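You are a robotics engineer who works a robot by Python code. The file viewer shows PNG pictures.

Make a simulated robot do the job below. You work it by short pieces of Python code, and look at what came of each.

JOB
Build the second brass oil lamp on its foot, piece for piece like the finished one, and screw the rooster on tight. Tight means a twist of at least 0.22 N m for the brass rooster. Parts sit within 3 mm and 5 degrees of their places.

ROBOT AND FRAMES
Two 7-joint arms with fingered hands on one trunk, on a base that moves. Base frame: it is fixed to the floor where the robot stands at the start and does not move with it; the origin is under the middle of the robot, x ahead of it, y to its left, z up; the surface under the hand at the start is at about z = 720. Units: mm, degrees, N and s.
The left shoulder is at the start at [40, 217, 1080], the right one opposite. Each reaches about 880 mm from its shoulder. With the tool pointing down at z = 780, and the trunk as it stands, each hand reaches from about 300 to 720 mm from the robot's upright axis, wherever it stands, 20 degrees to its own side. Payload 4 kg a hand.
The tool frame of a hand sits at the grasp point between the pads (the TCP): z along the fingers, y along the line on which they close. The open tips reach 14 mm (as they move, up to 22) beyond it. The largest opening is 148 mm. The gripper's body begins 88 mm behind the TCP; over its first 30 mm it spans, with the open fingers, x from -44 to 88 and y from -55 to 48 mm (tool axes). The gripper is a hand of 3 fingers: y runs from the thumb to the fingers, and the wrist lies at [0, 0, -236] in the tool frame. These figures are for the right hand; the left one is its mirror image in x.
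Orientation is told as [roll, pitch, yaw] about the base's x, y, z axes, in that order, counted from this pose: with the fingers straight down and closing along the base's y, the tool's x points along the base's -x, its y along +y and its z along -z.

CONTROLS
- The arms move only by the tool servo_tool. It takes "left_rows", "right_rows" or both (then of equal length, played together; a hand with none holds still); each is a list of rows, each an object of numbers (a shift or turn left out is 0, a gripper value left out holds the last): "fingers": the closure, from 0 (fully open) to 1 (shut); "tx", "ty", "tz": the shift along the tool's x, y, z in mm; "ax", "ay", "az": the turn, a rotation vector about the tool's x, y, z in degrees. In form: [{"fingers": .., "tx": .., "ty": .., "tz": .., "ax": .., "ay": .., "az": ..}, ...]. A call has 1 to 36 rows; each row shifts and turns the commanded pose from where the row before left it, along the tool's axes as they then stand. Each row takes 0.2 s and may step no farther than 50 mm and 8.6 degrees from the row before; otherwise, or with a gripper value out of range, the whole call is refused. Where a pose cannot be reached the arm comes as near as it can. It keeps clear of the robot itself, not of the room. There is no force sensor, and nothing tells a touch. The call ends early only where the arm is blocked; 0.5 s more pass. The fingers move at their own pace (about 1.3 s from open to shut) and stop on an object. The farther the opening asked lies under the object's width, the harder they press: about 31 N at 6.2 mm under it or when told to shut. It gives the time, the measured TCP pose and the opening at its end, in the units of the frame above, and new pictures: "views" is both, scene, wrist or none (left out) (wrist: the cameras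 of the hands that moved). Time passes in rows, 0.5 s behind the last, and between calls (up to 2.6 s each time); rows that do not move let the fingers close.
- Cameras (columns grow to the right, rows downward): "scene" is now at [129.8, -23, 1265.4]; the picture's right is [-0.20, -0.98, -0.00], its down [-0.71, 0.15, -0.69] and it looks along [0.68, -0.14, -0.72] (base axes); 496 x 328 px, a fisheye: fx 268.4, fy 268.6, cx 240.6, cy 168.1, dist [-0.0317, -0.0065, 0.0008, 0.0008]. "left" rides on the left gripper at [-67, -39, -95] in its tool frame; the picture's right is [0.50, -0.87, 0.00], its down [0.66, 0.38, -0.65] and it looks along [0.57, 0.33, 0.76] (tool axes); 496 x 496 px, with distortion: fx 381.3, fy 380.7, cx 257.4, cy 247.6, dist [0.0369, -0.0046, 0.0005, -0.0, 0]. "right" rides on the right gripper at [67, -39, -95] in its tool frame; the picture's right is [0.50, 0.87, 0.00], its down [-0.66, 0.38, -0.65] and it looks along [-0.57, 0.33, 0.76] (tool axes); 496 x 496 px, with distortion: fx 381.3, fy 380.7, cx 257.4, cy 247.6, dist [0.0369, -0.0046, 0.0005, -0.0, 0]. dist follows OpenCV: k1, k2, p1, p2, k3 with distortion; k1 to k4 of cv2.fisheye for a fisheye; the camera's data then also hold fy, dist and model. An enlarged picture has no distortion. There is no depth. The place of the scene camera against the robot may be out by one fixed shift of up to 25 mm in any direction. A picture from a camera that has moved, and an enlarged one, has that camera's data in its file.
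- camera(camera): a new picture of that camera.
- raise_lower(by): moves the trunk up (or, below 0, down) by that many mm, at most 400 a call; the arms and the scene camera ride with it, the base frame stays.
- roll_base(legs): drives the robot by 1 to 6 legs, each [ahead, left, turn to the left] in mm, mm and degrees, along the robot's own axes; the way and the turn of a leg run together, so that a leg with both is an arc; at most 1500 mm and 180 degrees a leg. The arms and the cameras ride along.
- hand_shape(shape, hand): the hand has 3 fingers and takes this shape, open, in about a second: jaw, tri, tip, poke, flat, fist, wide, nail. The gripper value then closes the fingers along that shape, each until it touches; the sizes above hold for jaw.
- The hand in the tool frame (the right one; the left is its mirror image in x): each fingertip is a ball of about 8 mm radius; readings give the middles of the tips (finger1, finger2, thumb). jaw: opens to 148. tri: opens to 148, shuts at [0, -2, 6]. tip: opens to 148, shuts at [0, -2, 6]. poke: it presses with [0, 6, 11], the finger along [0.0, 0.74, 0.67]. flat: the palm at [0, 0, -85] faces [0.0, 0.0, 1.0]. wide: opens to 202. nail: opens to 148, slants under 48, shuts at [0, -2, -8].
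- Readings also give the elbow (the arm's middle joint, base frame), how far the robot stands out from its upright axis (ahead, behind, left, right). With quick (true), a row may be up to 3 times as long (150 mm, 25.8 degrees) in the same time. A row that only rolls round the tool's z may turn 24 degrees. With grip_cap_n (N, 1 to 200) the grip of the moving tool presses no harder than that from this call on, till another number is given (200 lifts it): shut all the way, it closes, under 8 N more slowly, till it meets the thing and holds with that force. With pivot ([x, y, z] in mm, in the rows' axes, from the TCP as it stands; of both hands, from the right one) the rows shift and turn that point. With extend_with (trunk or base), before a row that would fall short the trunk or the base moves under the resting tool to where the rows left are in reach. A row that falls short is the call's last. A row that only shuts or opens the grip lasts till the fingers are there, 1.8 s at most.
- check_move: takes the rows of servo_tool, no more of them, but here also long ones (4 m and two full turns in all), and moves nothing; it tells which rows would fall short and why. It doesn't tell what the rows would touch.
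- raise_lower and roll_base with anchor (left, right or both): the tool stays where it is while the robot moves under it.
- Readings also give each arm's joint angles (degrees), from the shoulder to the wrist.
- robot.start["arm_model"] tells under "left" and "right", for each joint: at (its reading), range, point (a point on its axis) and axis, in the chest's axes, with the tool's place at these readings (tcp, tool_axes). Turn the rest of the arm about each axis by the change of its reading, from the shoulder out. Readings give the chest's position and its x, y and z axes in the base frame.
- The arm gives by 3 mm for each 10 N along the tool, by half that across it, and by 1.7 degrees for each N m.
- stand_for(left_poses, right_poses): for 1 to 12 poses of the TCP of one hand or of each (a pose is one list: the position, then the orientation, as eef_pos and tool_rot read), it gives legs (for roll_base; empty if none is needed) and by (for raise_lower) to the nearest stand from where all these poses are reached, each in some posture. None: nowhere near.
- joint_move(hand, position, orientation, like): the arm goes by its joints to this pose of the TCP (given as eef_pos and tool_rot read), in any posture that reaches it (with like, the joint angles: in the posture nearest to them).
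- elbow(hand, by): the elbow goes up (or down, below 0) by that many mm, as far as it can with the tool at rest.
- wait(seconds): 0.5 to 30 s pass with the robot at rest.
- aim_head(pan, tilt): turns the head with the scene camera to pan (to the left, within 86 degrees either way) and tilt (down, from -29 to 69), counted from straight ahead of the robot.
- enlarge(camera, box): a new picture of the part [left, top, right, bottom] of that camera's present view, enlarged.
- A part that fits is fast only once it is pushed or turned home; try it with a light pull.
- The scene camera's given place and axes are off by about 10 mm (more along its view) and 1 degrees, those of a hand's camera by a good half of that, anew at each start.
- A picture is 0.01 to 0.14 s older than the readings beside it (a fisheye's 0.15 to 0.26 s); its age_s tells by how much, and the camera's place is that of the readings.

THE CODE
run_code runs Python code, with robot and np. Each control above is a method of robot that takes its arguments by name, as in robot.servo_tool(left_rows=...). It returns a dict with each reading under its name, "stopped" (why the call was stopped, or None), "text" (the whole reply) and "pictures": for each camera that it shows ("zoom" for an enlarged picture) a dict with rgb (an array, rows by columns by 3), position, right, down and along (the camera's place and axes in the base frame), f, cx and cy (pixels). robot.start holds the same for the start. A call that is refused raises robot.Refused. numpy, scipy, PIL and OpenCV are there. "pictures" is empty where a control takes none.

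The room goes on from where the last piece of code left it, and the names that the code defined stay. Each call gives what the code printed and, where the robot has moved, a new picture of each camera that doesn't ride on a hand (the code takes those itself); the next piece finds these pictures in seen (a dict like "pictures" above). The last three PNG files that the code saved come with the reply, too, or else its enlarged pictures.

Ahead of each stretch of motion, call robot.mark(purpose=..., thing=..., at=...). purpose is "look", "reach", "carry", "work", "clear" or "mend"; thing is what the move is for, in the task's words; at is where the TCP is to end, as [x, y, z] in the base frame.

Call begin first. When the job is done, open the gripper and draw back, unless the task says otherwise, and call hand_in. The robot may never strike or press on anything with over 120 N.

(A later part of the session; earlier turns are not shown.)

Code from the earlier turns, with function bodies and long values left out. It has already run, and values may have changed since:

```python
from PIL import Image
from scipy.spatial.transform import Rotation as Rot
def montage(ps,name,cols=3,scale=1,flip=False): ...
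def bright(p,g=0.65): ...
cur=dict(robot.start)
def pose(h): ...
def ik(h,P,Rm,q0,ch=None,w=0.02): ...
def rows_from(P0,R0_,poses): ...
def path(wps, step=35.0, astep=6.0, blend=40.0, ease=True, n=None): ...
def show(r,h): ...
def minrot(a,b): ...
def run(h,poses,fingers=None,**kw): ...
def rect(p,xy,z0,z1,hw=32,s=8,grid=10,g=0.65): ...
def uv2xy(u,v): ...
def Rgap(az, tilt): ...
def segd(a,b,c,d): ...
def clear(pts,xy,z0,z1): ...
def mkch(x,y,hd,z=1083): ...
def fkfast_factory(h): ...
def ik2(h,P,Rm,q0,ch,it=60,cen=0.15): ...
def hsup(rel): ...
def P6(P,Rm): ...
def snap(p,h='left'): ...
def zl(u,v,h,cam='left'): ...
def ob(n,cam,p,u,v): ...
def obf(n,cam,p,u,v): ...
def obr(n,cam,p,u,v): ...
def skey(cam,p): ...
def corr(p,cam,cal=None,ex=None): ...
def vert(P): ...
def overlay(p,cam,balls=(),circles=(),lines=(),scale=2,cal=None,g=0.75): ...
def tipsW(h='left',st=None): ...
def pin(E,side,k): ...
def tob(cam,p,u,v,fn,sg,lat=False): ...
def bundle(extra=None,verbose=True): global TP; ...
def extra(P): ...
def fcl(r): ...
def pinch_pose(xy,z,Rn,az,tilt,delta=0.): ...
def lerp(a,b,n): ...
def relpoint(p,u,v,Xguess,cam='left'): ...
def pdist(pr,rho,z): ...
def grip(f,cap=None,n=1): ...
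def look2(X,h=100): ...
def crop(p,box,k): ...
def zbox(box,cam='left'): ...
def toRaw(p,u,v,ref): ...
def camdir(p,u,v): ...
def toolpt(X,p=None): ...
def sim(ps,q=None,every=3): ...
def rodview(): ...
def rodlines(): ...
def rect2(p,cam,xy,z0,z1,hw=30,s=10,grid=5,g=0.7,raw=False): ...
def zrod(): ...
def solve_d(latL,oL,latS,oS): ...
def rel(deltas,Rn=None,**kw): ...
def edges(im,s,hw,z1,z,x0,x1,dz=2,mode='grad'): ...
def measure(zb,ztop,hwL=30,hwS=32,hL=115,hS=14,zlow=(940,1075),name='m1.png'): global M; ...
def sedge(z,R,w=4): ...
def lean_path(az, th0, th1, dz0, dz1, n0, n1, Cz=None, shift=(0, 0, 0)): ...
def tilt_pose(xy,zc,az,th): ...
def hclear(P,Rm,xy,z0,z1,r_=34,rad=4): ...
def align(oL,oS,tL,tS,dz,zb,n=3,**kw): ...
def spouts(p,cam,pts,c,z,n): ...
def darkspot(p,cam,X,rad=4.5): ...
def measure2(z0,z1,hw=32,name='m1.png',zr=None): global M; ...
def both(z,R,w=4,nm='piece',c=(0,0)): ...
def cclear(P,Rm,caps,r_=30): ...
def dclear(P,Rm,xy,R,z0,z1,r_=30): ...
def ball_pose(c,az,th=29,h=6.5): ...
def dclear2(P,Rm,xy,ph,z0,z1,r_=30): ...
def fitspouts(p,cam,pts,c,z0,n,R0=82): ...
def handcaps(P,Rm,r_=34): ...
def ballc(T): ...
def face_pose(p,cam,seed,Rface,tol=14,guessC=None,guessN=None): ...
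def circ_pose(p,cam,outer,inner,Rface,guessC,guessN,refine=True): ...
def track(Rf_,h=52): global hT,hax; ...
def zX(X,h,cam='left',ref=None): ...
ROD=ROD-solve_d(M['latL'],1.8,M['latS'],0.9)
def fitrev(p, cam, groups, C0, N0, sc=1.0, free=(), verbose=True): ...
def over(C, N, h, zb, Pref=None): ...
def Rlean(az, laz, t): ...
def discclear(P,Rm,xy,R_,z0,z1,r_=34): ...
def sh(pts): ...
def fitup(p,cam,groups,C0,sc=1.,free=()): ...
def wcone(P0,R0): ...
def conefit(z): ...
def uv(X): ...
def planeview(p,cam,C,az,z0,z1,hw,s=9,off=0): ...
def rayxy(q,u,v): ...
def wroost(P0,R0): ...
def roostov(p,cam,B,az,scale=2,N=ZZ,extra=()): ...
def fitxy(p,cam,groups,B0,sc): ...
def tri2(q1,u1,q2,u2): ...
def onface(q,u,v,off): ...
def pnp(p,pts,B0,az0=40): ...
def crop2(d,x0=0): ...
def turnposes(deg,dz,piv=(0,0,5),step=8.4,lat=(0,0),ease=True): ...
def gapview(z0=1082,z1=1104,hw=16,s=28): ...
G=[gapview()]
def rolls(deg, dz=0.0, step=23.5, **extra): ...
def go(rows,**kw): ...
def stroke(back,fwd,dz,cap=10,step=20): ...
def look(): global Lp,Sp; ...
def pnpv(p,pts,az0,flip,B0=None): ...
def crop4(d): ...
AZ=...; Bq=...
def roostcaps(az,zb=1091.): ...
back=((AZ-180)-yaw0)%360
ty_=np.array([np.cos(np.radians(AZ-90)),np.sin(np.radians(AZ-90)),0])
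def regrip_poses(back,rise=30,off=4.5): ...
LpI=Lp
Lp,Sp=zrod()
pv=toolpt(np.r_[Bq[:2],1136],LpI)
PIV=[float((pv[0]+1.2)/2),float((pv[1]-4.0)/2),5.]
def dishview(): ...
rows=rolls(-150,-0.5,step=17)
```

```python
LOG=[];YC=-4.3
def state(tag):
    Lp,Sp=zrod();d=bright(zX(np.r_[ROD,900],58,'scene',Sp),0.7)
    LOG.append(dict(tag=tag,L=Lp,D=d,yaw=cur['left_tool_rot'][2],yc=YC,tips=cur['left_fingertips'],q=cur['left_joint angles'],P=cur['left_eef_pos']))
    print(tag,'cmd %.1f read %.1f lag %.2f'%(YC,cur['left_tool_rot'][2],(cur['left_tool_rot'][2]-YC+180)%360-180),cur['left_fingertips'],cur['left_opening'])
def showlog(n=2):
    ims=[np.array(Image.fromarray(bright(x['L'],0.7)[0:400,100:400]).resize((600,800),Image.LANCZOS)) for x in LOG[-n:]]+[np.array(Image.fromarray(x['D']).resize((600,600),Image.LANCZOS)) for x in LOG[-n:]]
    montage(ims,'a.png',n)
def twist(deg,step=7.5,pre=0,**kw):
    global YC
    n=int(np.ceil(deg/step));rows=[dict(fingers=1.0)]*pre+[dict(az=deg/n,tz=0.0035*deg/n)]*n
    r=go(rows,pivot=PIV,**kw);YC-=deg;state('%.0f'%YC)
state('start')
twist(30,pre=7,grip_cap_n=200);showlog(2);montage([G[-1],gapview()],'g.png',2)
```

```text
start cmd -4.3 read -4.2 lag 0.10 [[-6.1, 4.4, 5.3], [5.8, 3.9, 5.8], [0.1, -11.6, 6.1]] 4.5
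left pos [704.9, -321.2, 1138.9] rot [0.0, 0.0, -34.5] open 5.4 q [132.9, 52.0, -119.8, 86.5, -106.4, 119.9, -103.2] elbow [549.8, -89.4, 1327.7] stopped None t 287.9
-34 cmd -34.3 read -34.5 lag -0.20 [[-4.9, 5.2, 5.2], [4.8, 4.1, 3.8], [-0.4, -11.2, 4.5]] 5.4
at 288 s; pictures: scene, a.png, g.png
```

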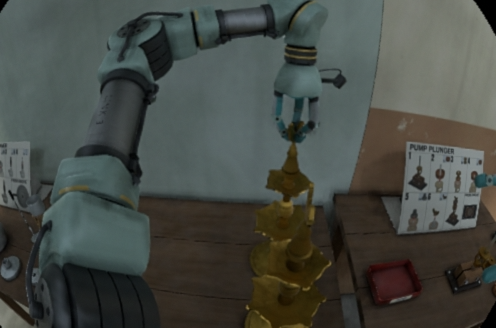

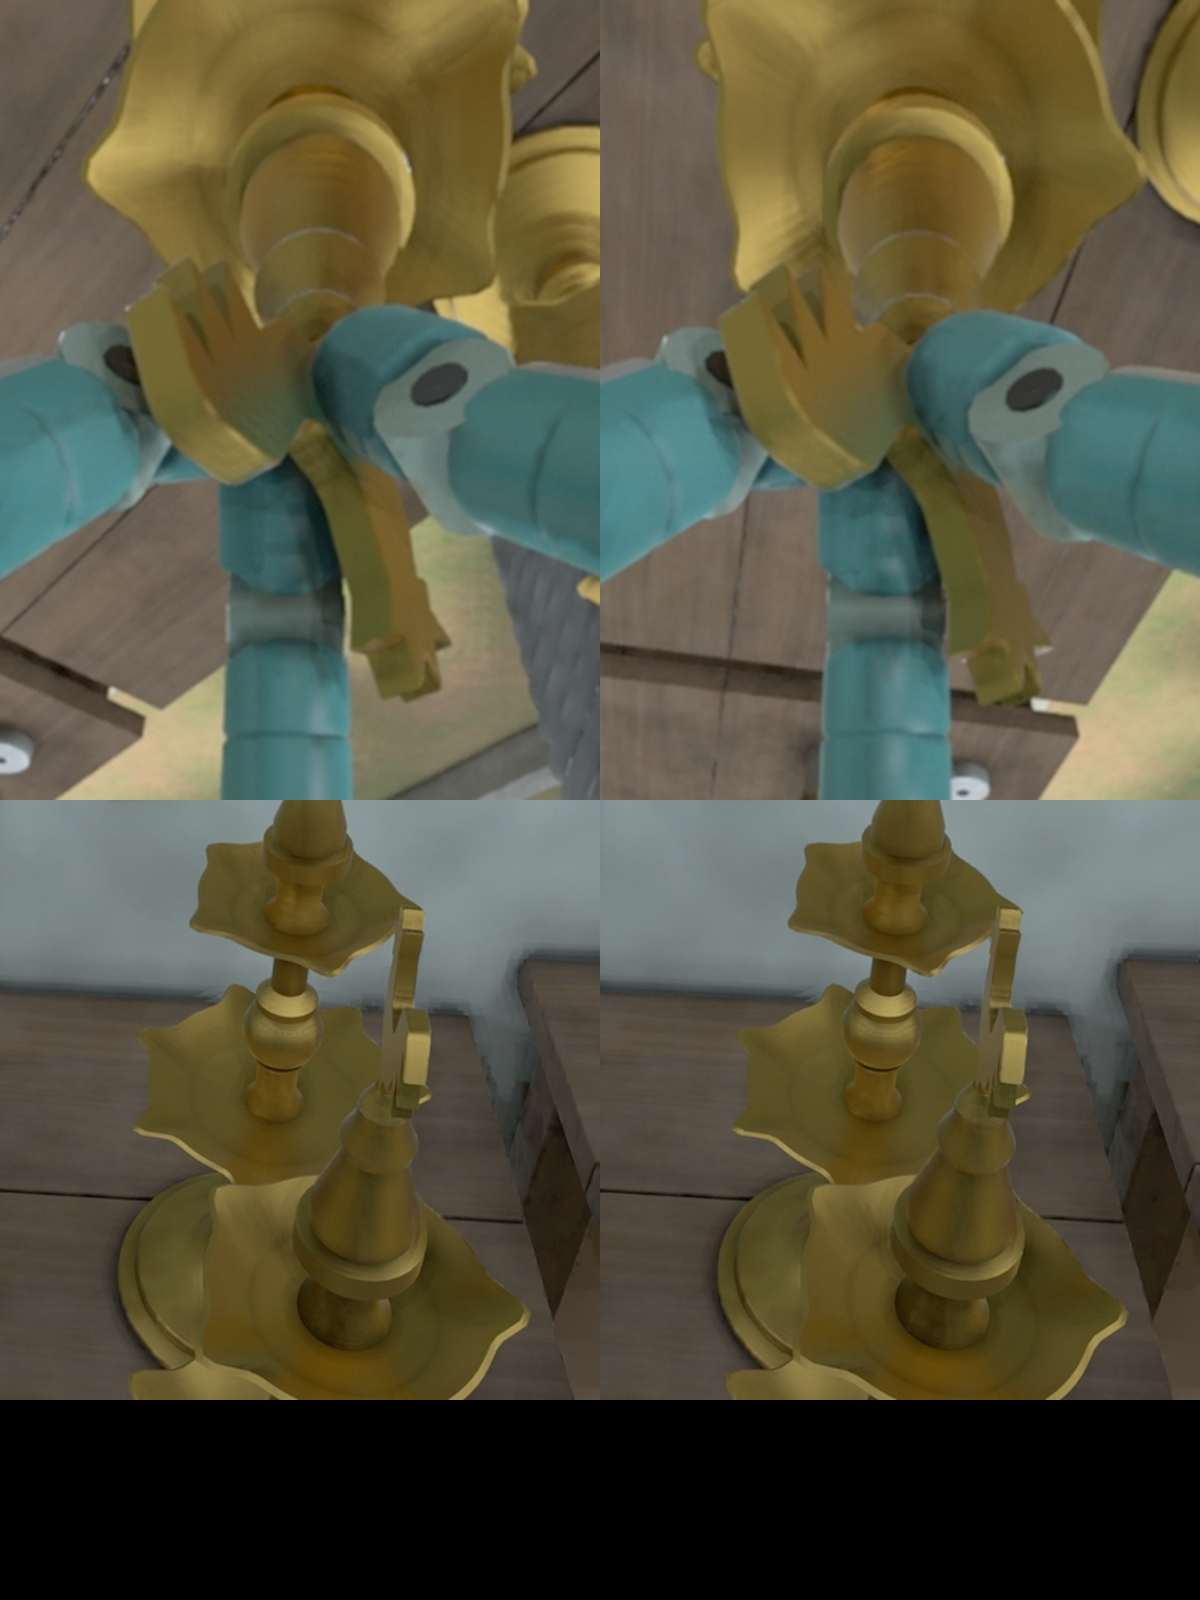

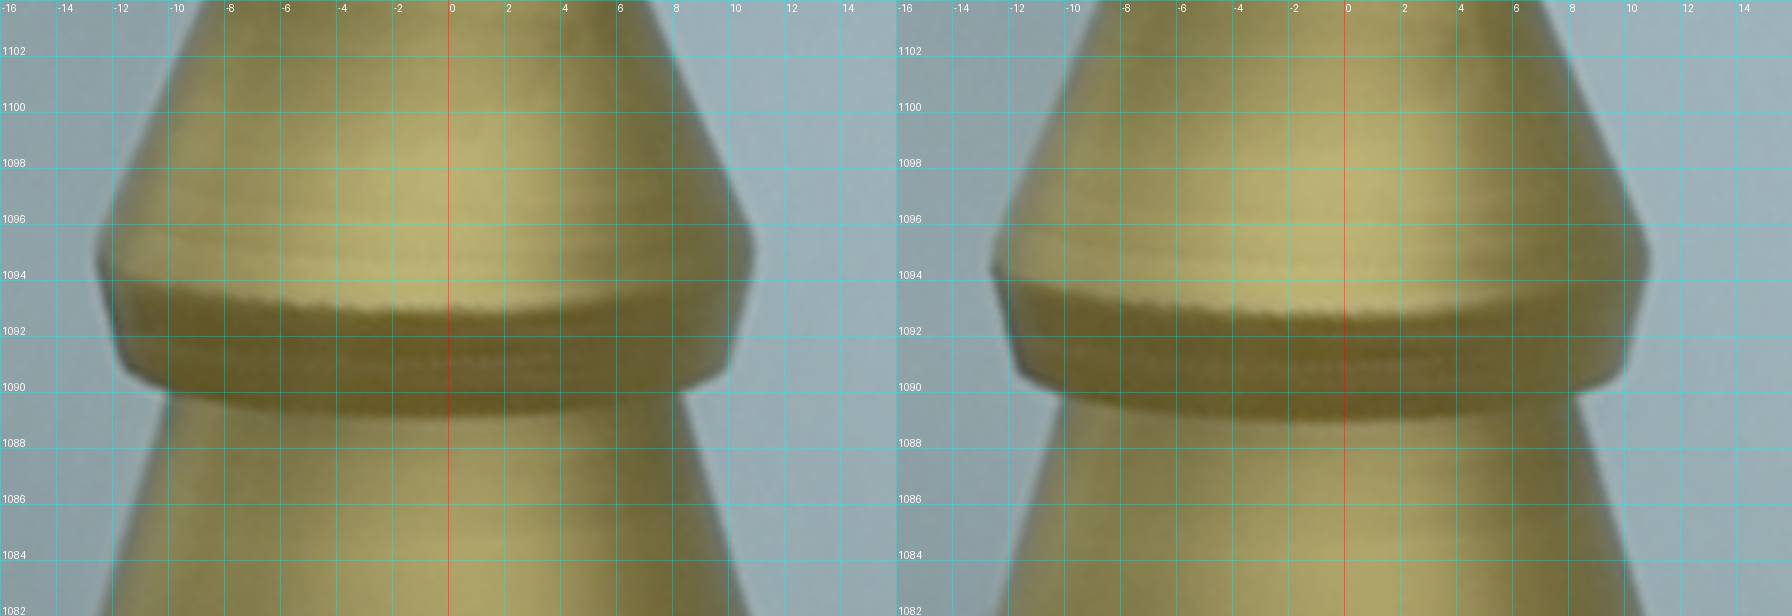

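```python
G.append(gapview());twist(30);showlog(2);montage([G[-1],gapview()],'g.png',2)
```

```text
left pos [703.8, -324.3, 1138.4] rot [-0.3, 0.0, -64.2] open 5.7 q [133.8, 51.3, -121.8, 86.1, -104.5, 118.4, -132.6] elbow [545.5, -90.3, 1332.4] stopped None t 289.2
-64 cmd -64.3 read -64.2 lag 0.10 [[-4.9, 5.2, 5.2], [4.8, 4.1, 3.8], [-0.4, -11.2, 4.5]] 5.7
at 289 s; pictures: scene, a.png, g.png
```

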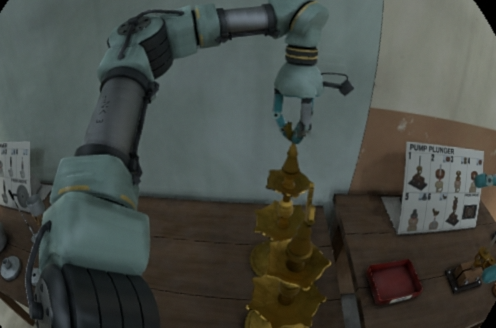

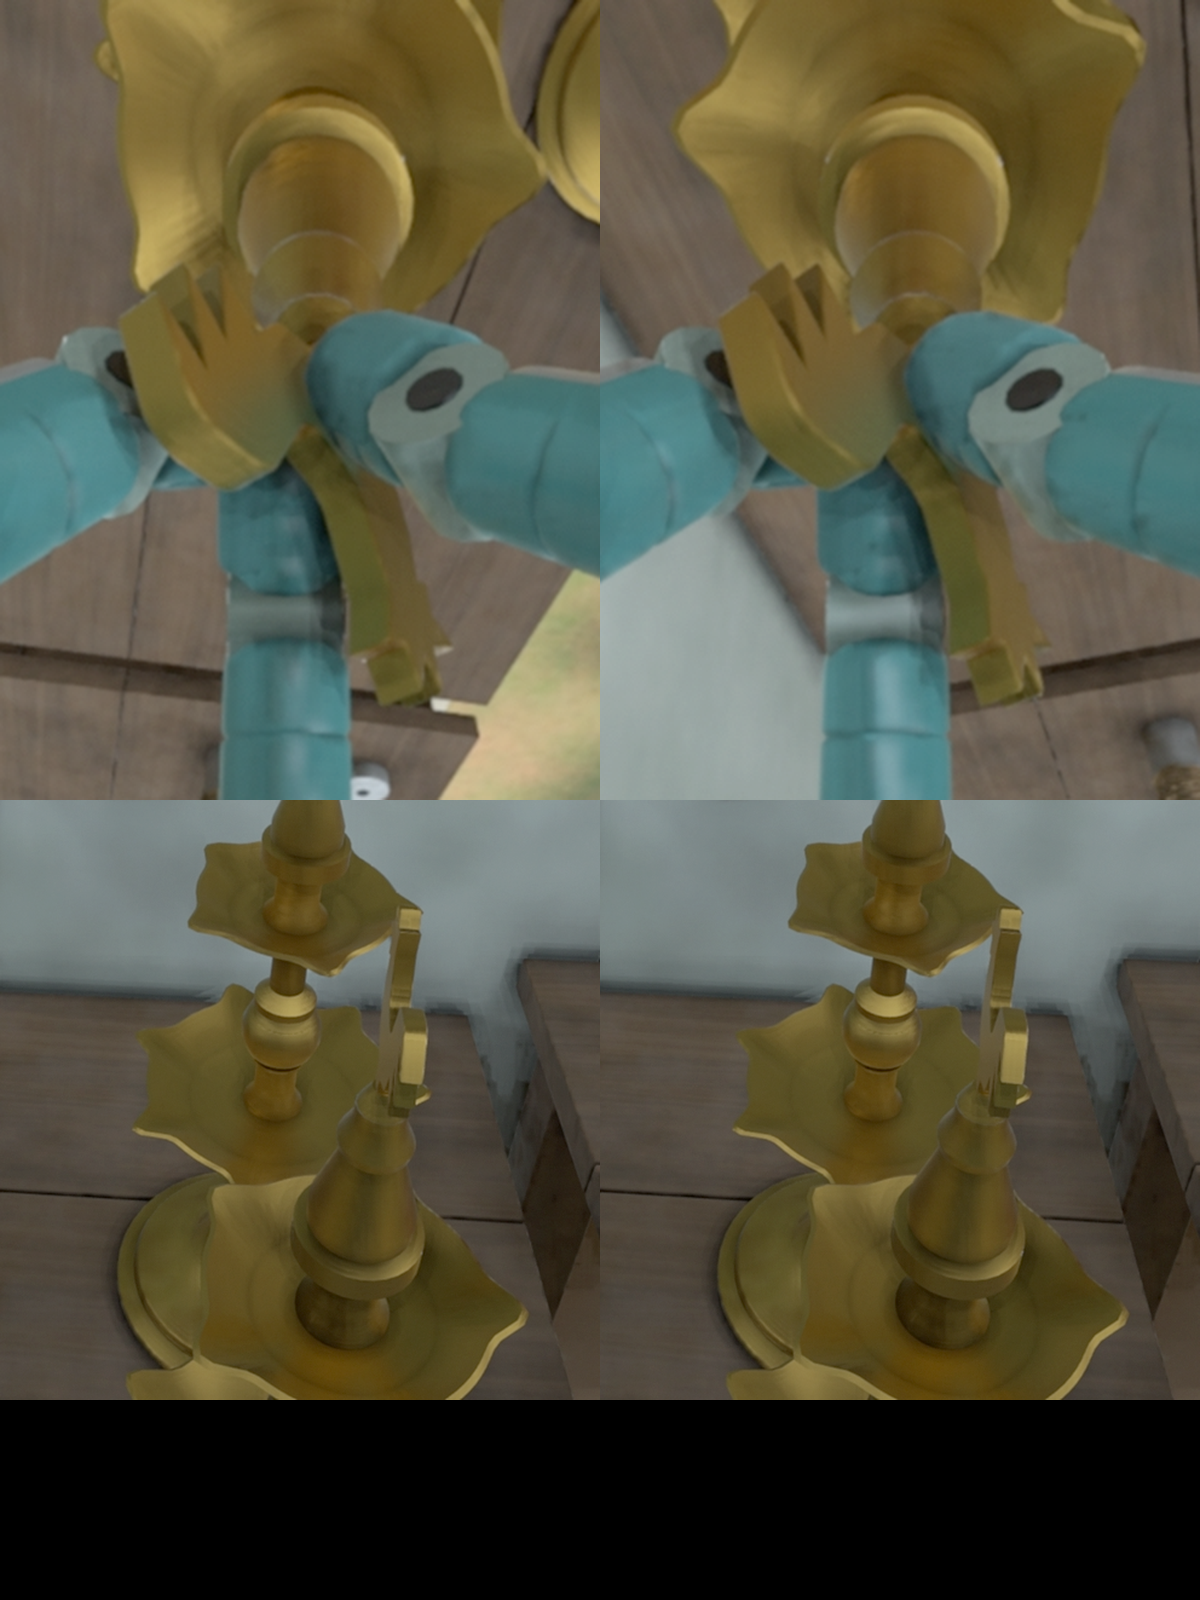

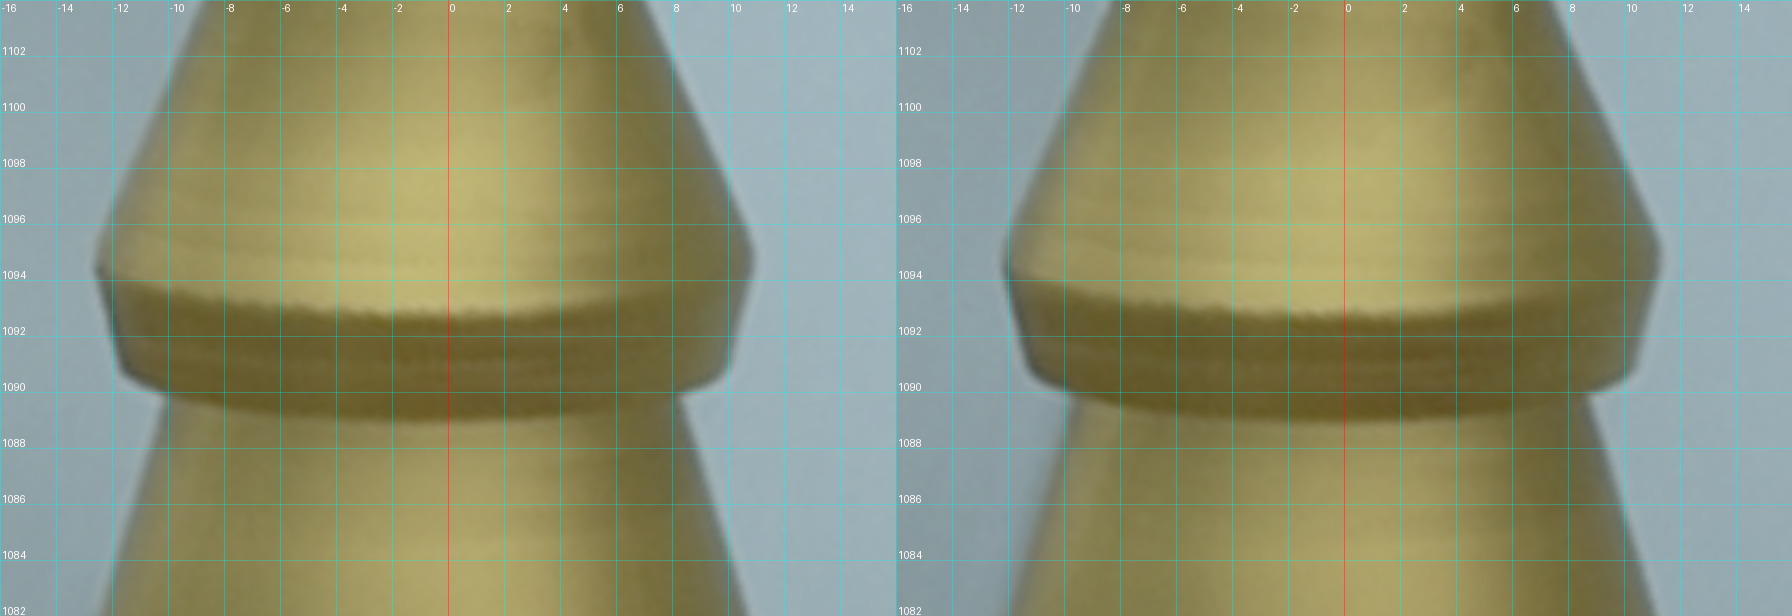

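```python
print(robot.check_move(left_rows=[dict(az=6.8)]*5,pivot=PIV)['text'][:200])
G.append(gapview());twist(34);showlog(2);montage([G[-1],gapview()],'g.png',2)
```

```text
every row is in reach
left fingertips at the last pose, as now bent (base frame): [[709.0, -330.0, 1135.0], [710.0, -320.0, 1136.0], [694.0, -323.0, 1135.0]]
left pos [705.0, -325.2, 1138.7] rot [-0.2, 0.0, -98.2] open 5.8 q [134.7, 50.4, -123.7, 85.9, -102.7, 116.9, -166.1] elbow [546.3, -96.0, 1331.6] stopped None t 290.6
-98 cmd -98.3 read -98.2 lag 0.10 [[-4.9, 5.2, 5.2], [4.8, 4.1, 3.8], [-0.4, -11.2, 4.5]] 5.8
at 291 s; pictures: scene, a.png, g.png
```

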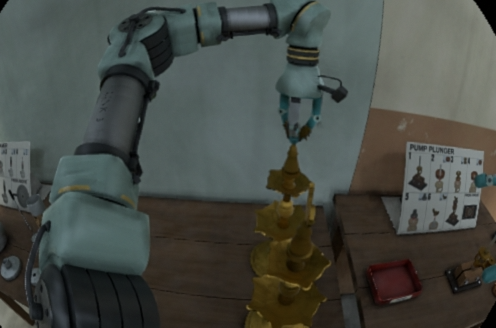

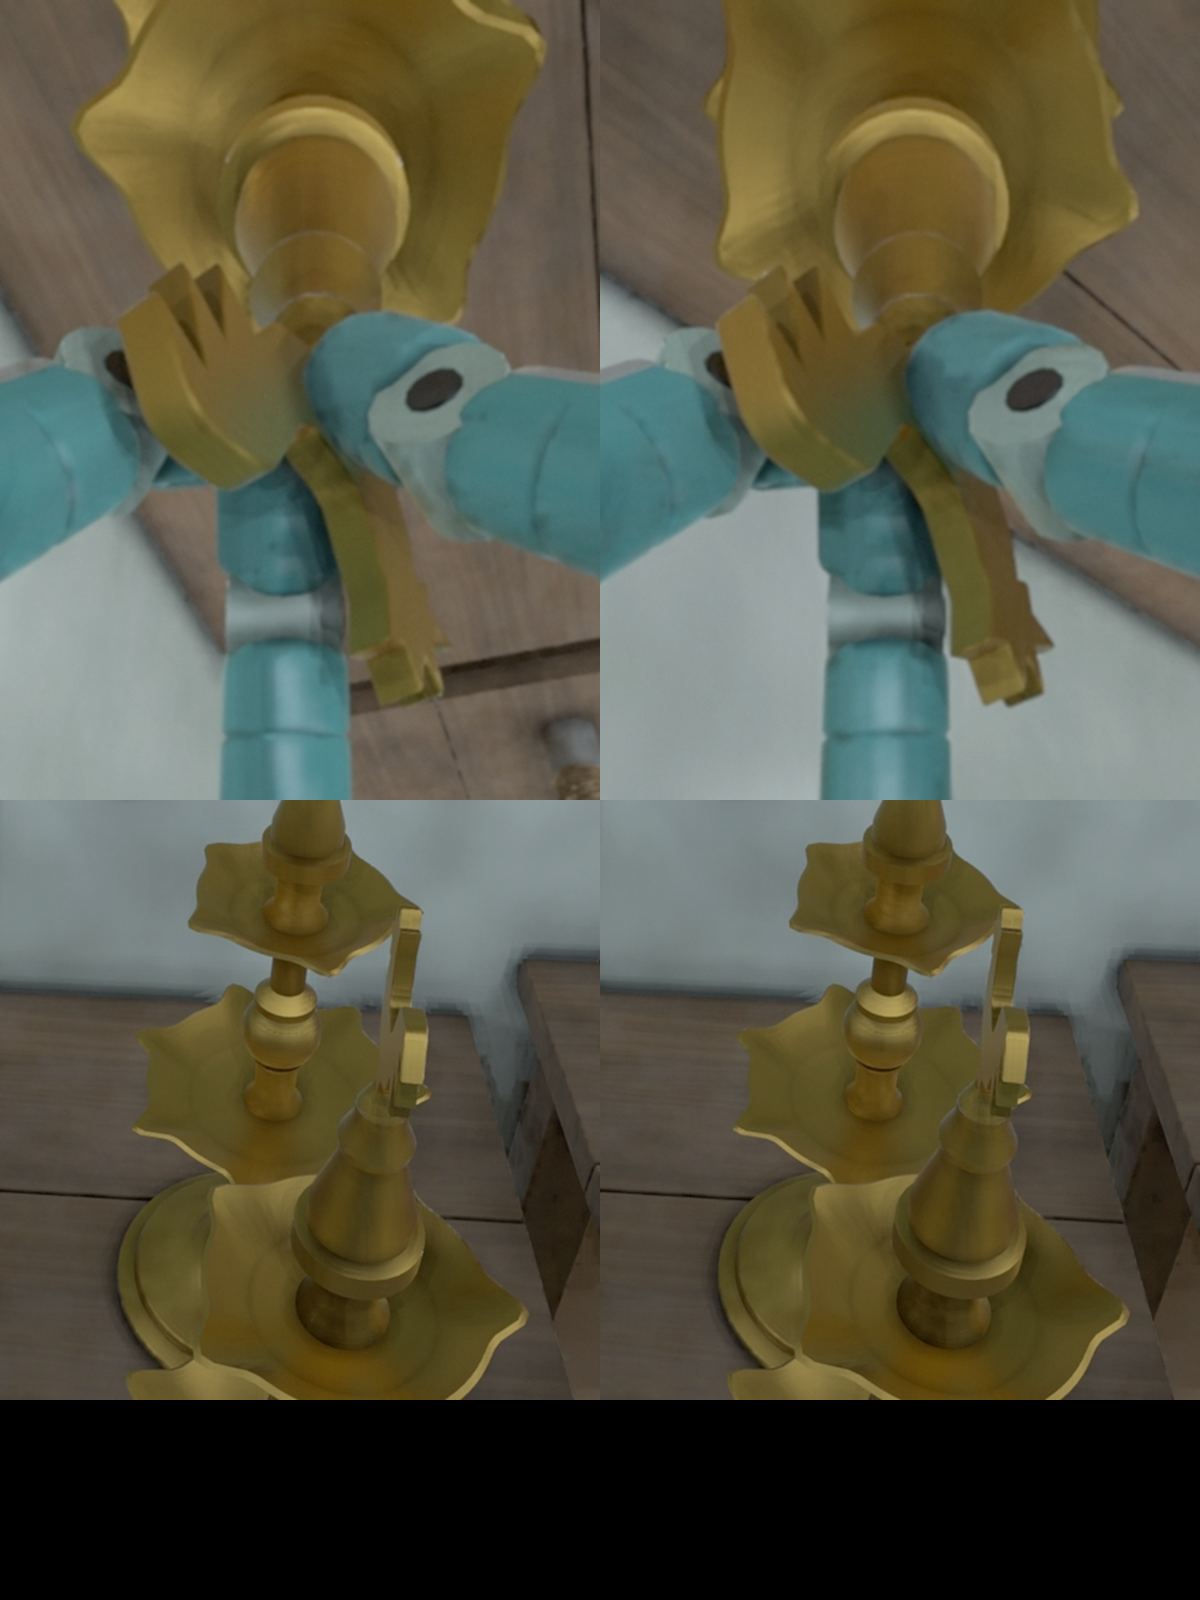

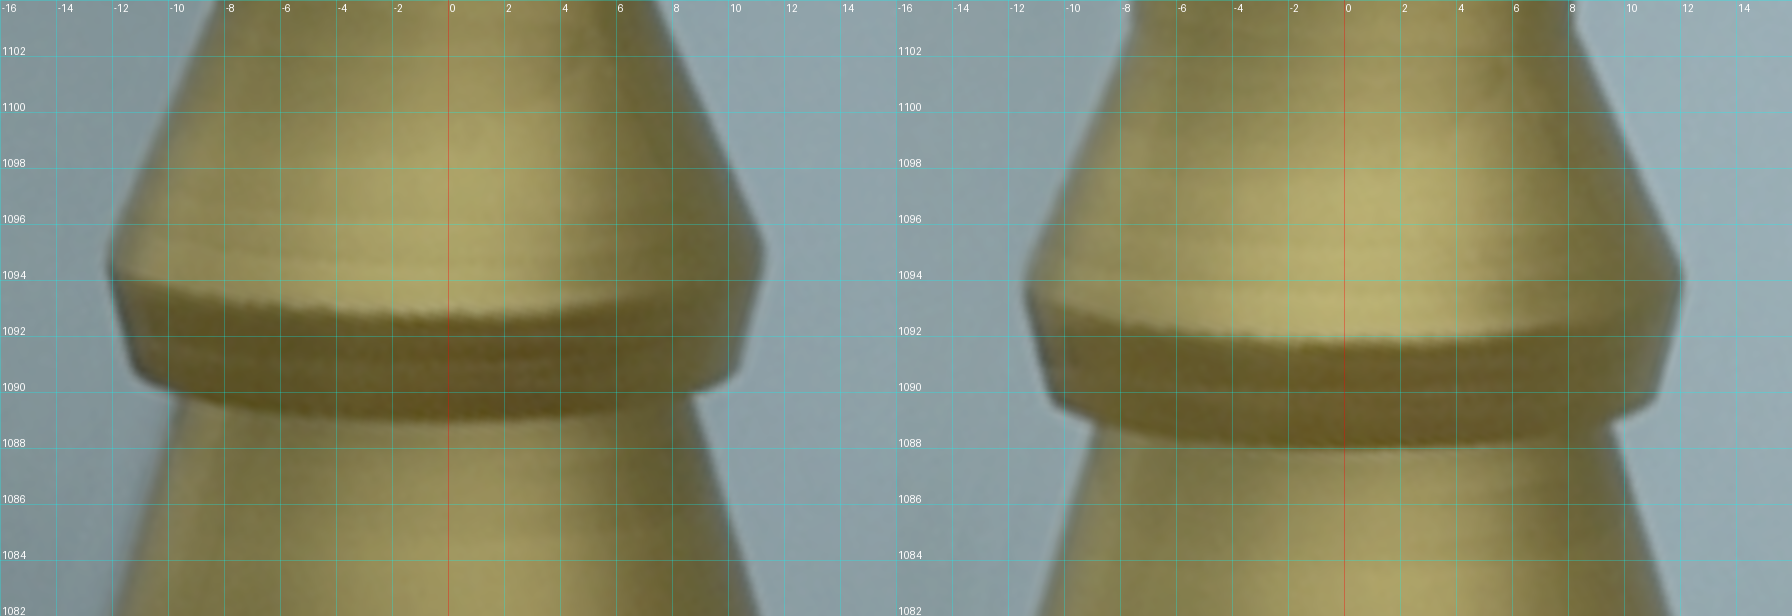

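```python
P0,R0=pose('left');C=P0+R0@np.array(PIV)
print([round(cclear(C+Rot.from_euler('z',a,degrees=True).apply(P0-C),Rot.from_euler('z',a,degrees=True).as_matrix()@R0,roostcaps(83,1090.3),52),1) for a in range(0,181,15)])
def tall():
    Rp=snap(robot.camera(camera='right')['pictures']['right'],'right');rr=zX(np.r_[ROD,1080],41,'right',Rp);return rr
TV=[tall()]
b=rolls(181)
rows=[dict(fingers=fcl(49))]+b+[dict(fingers=fcl(22))]
t=robot.check_move(left_rows=rows,pivot=PIV)['text'];print(t[:100])
if t.startswith('every row'):
    go(rows,pivot=PIV,grip_cap_n=200);YC+=181;print(cur['left_fingertips'])
    Lp,Sp=zrod();TV.append(tall())
    Image.fromarray(roostov(Lp,'left',Bq-[0,0,0.9],83,scale=2.5)).save('a.png')
    measure2(1075,1180,hw=45,zr=[])
```

```text
[np.float64(21.7), np.float64(24.4), np.float64(22.5), np.float64(20.9), np.float64(13.7), np.float64(7.8), np.float64(5.6), np.float64(8.4), np.float64(14.5), np.float64(21.8), np.float64(23.9), np.float64(25.0), np.float64(21.1)]
every row is in reach
left fingertips at the last pose, as now bent (base frame): [[693.0, -316.0, 1
left pos [697.2, -321.9, 1140.1] rot [-0.1, 0.2, 82.6] open 25.8 q [127.7, 54.1, -109.9, 88.3, -114.0, 127.0, 12.9] elbow [556.7, -86.9, 1307.5] stopped None t 296.0
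[[-19.0, 10.1, 6.5], [17.3, 11.1, 5.6], [0.1, -24.0, 7.0]]
at 296 s; pictures: scene, a.png, m1.png
```

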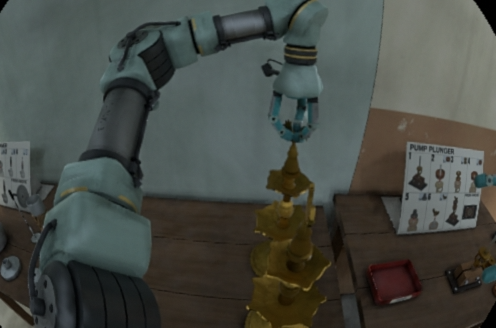

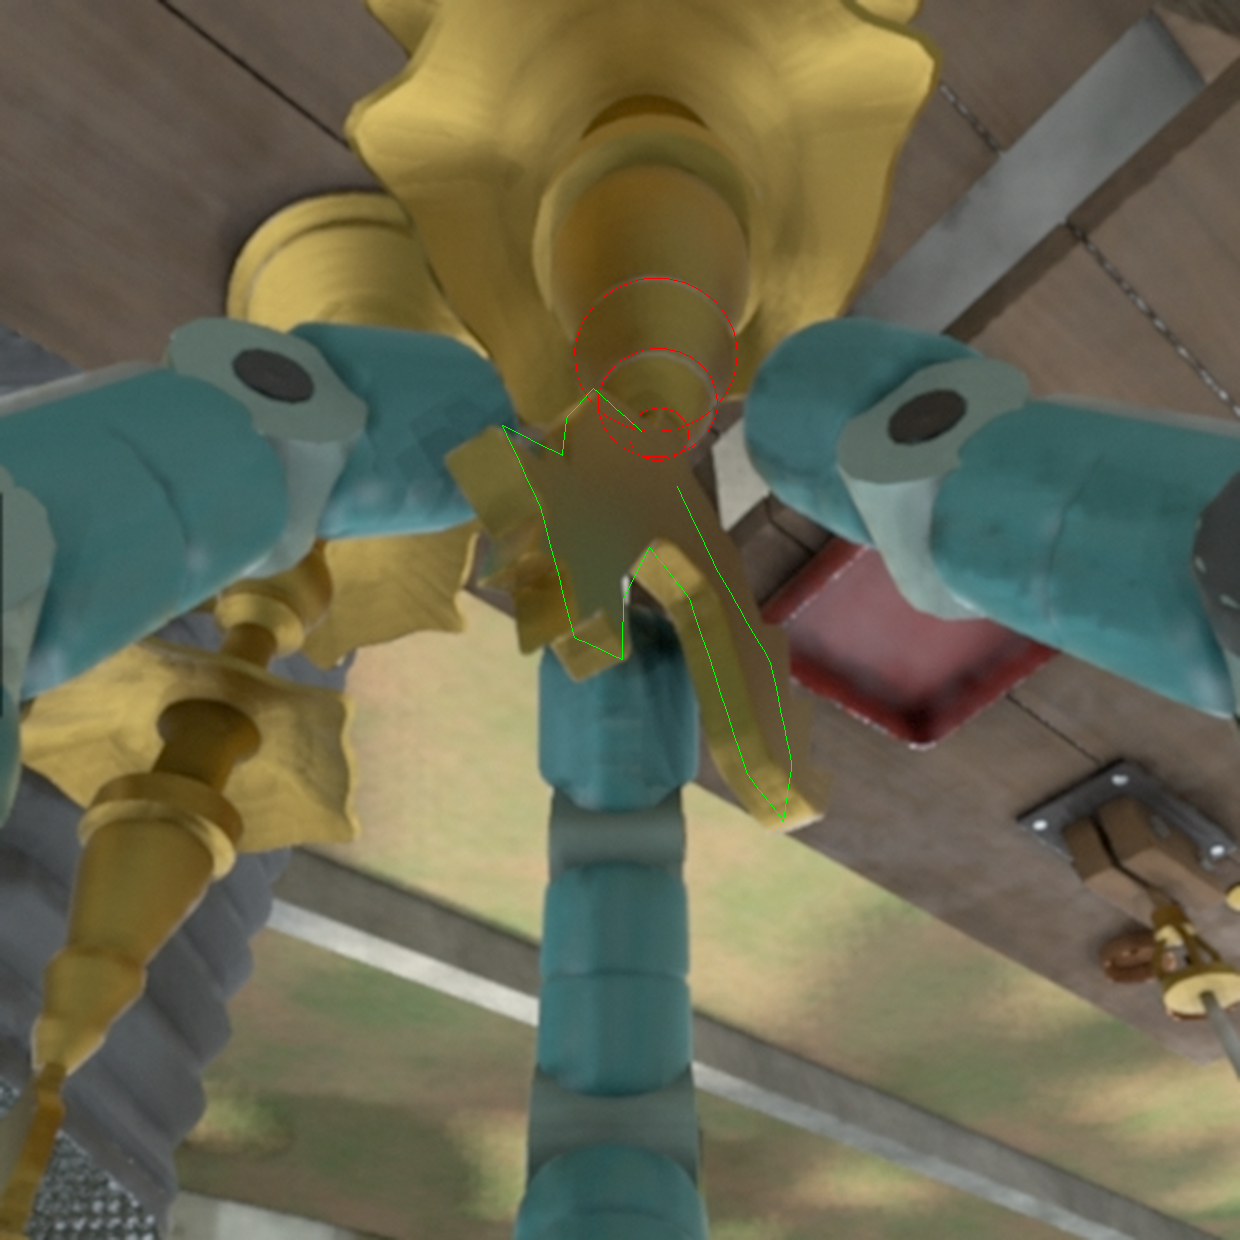

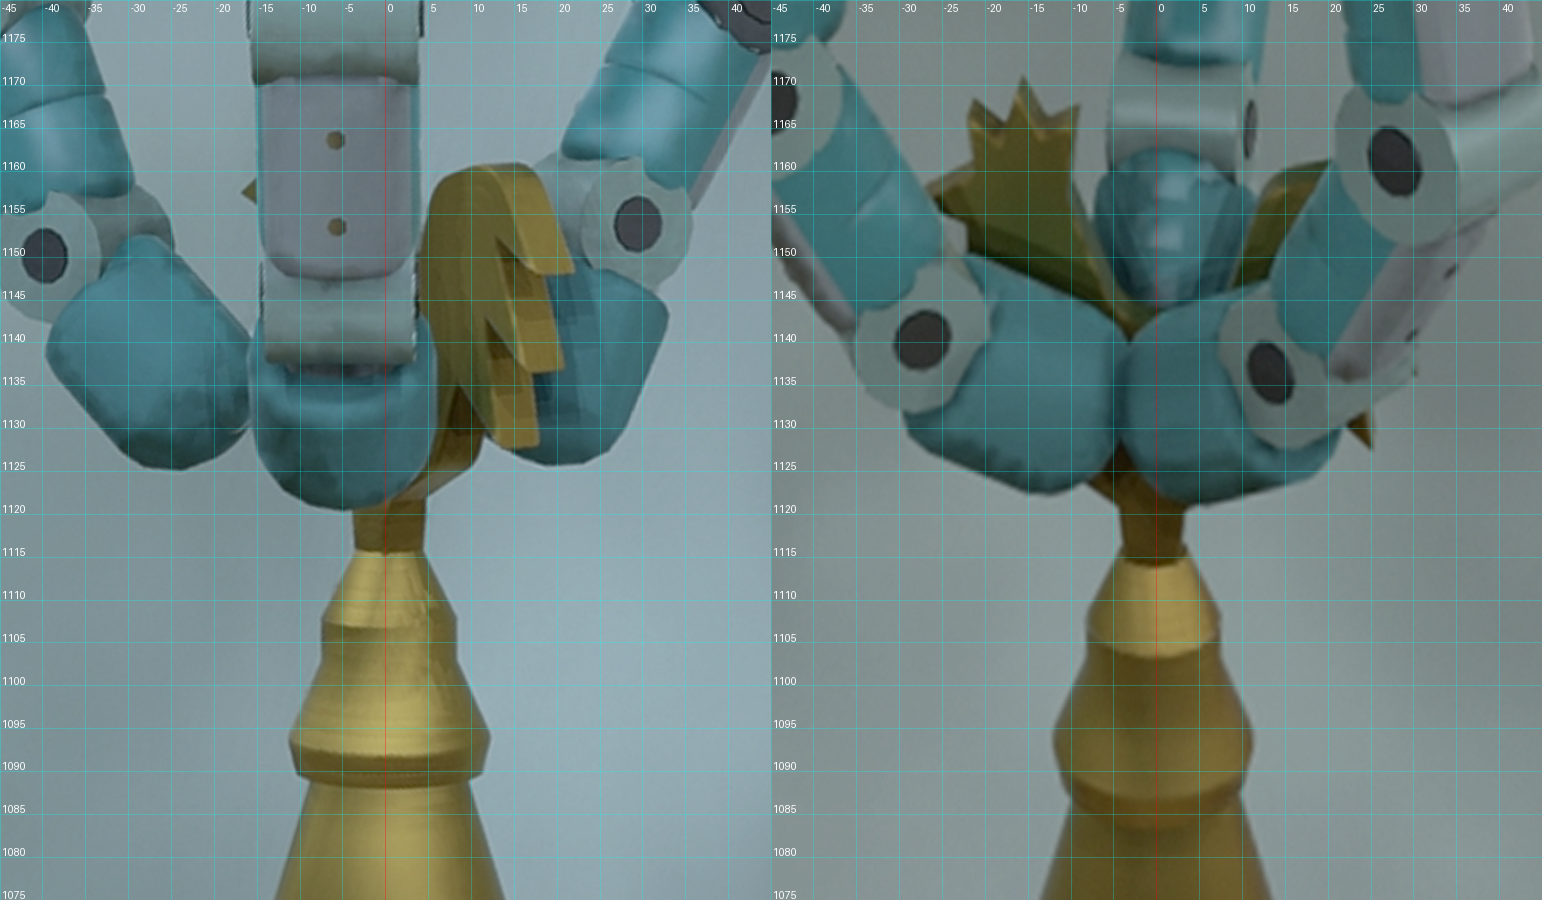

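```python
go([dict(tz=1.0,fingers=fcl(16))]+[dict(fingers=1.0)]*7,grip_cap_n=200);state('regrip')
twist(35,step=7);TV.append(tall());showlog(2)
montage([rect(corr(x,'right'),ROD,1036,1124,26,10,0,0.6) for x in TV[-2:]],'g.png',2)
```

```text
left pos [698.1, -321.0, 1139.0] rot [0.0, 0.2, 82.6] open 5.3 q [127.4, 54.2, -109.8, 88.3, -114.0, 126.8, 13.0] elbow [556.2, -83.1, 1306.8] stopped None t 298.6
regrip cmd 82.7 read 82.6 lag -0.10 [[-3.3, 4.8, 5.1], [4.4, 4.4, 5.5], [-0.8, -10.7, 5.7]] 5.3
left pos [699.6, -318.8, 1137.4] rot [0.0, -0.3, 47.8] open 5.2 q [129.8, 53.8, -113.6, 88.4, -111.6, 124.5, -20.9] elbow [552.6, -82.8, 1312.7] stopped None t 300.0
48 cmd 47.7 read 47.8 lag 0.10 [[-3.2, 5.5, 5.6], [5.3, 2.8, 5.1], [-0.8, -10.7, 5.7]] 5.2
at 300 s; pictures: scene, a.png, g.png
```

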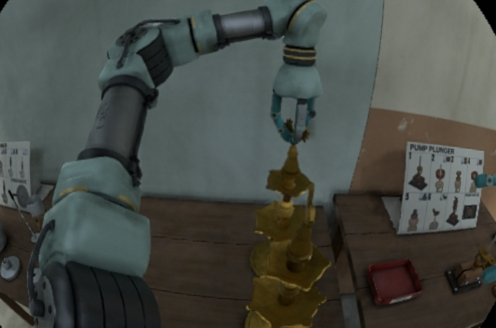

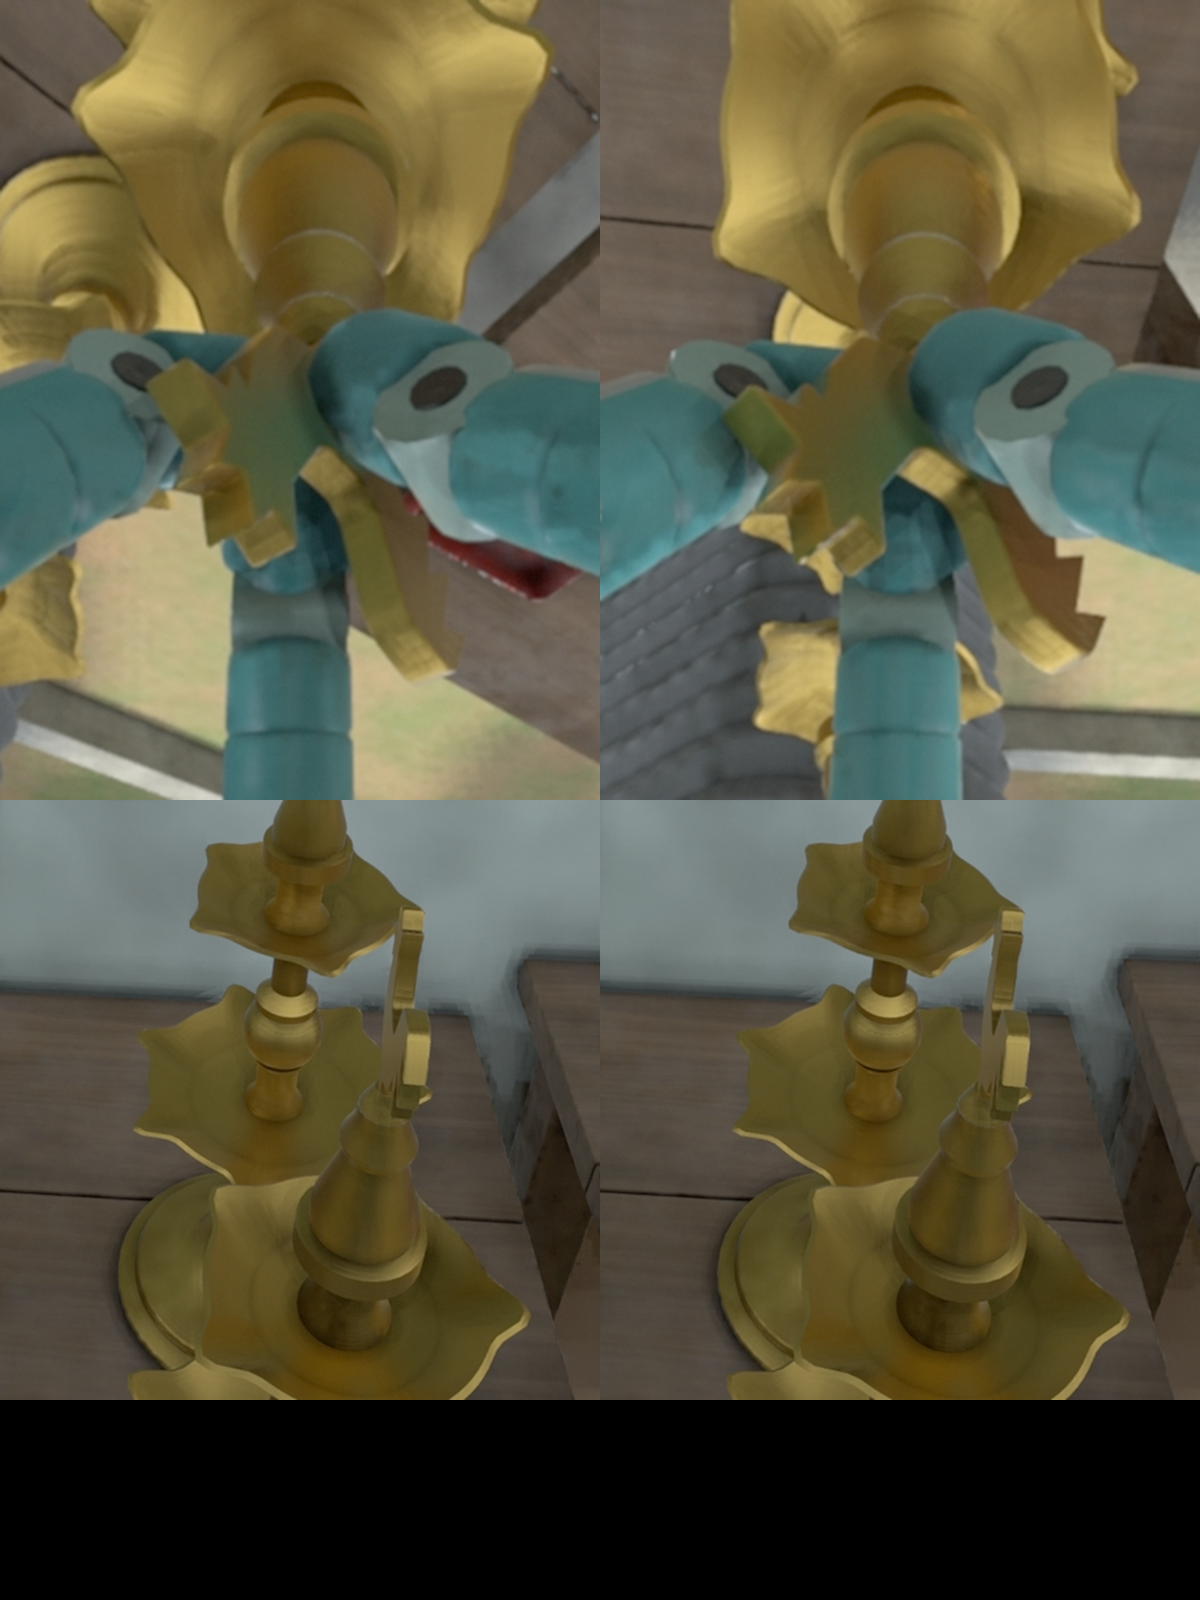

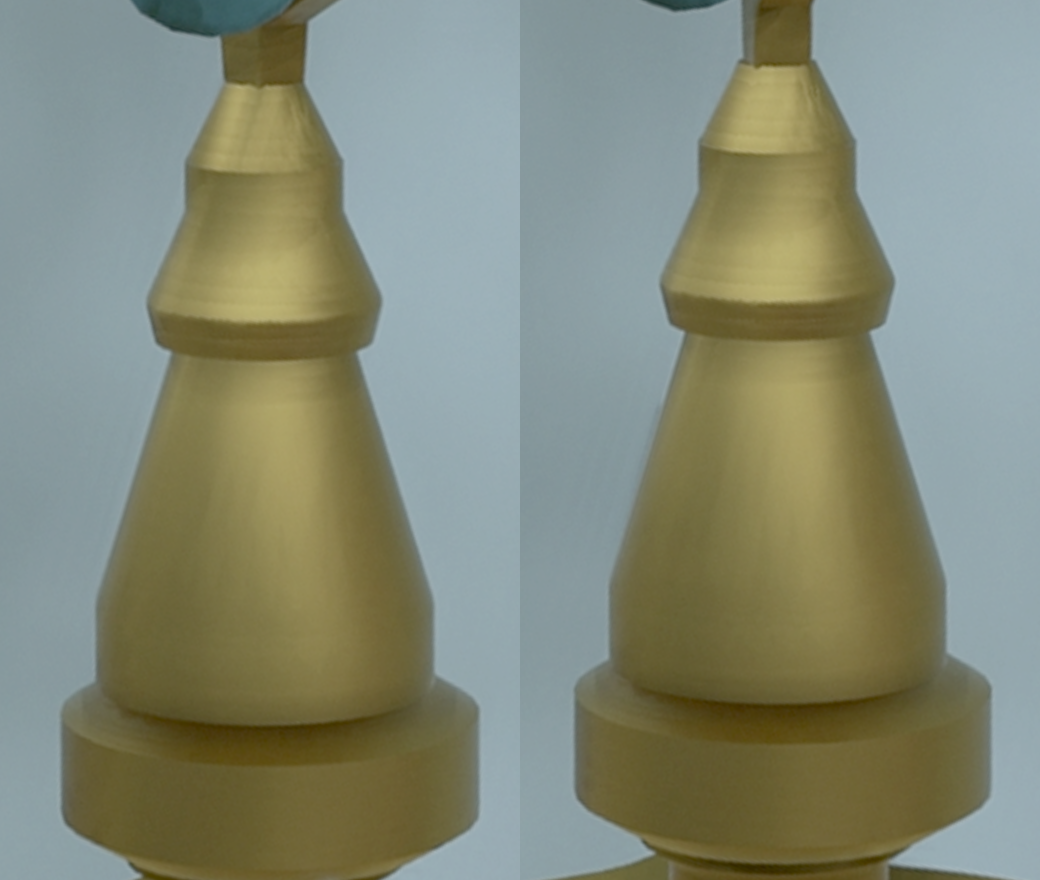

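```python
def rview():
    Rp=snap(robot.camera(camera='right')['pictures']['right'],'right');rr=zX(np.r_[ROD,1135],41,'right',Rp);return rr
RV=[rview()]
measure2(1085,1180,hw=42,zr=[])
Image.fromarray(bright(LOG[-1]['L'],0.7)[100:400,100:400]).resize((1200,1200),Image.LANCZOS).save('a.png')
```

```text
at 300 s; pictures: m1.png, a.png
```

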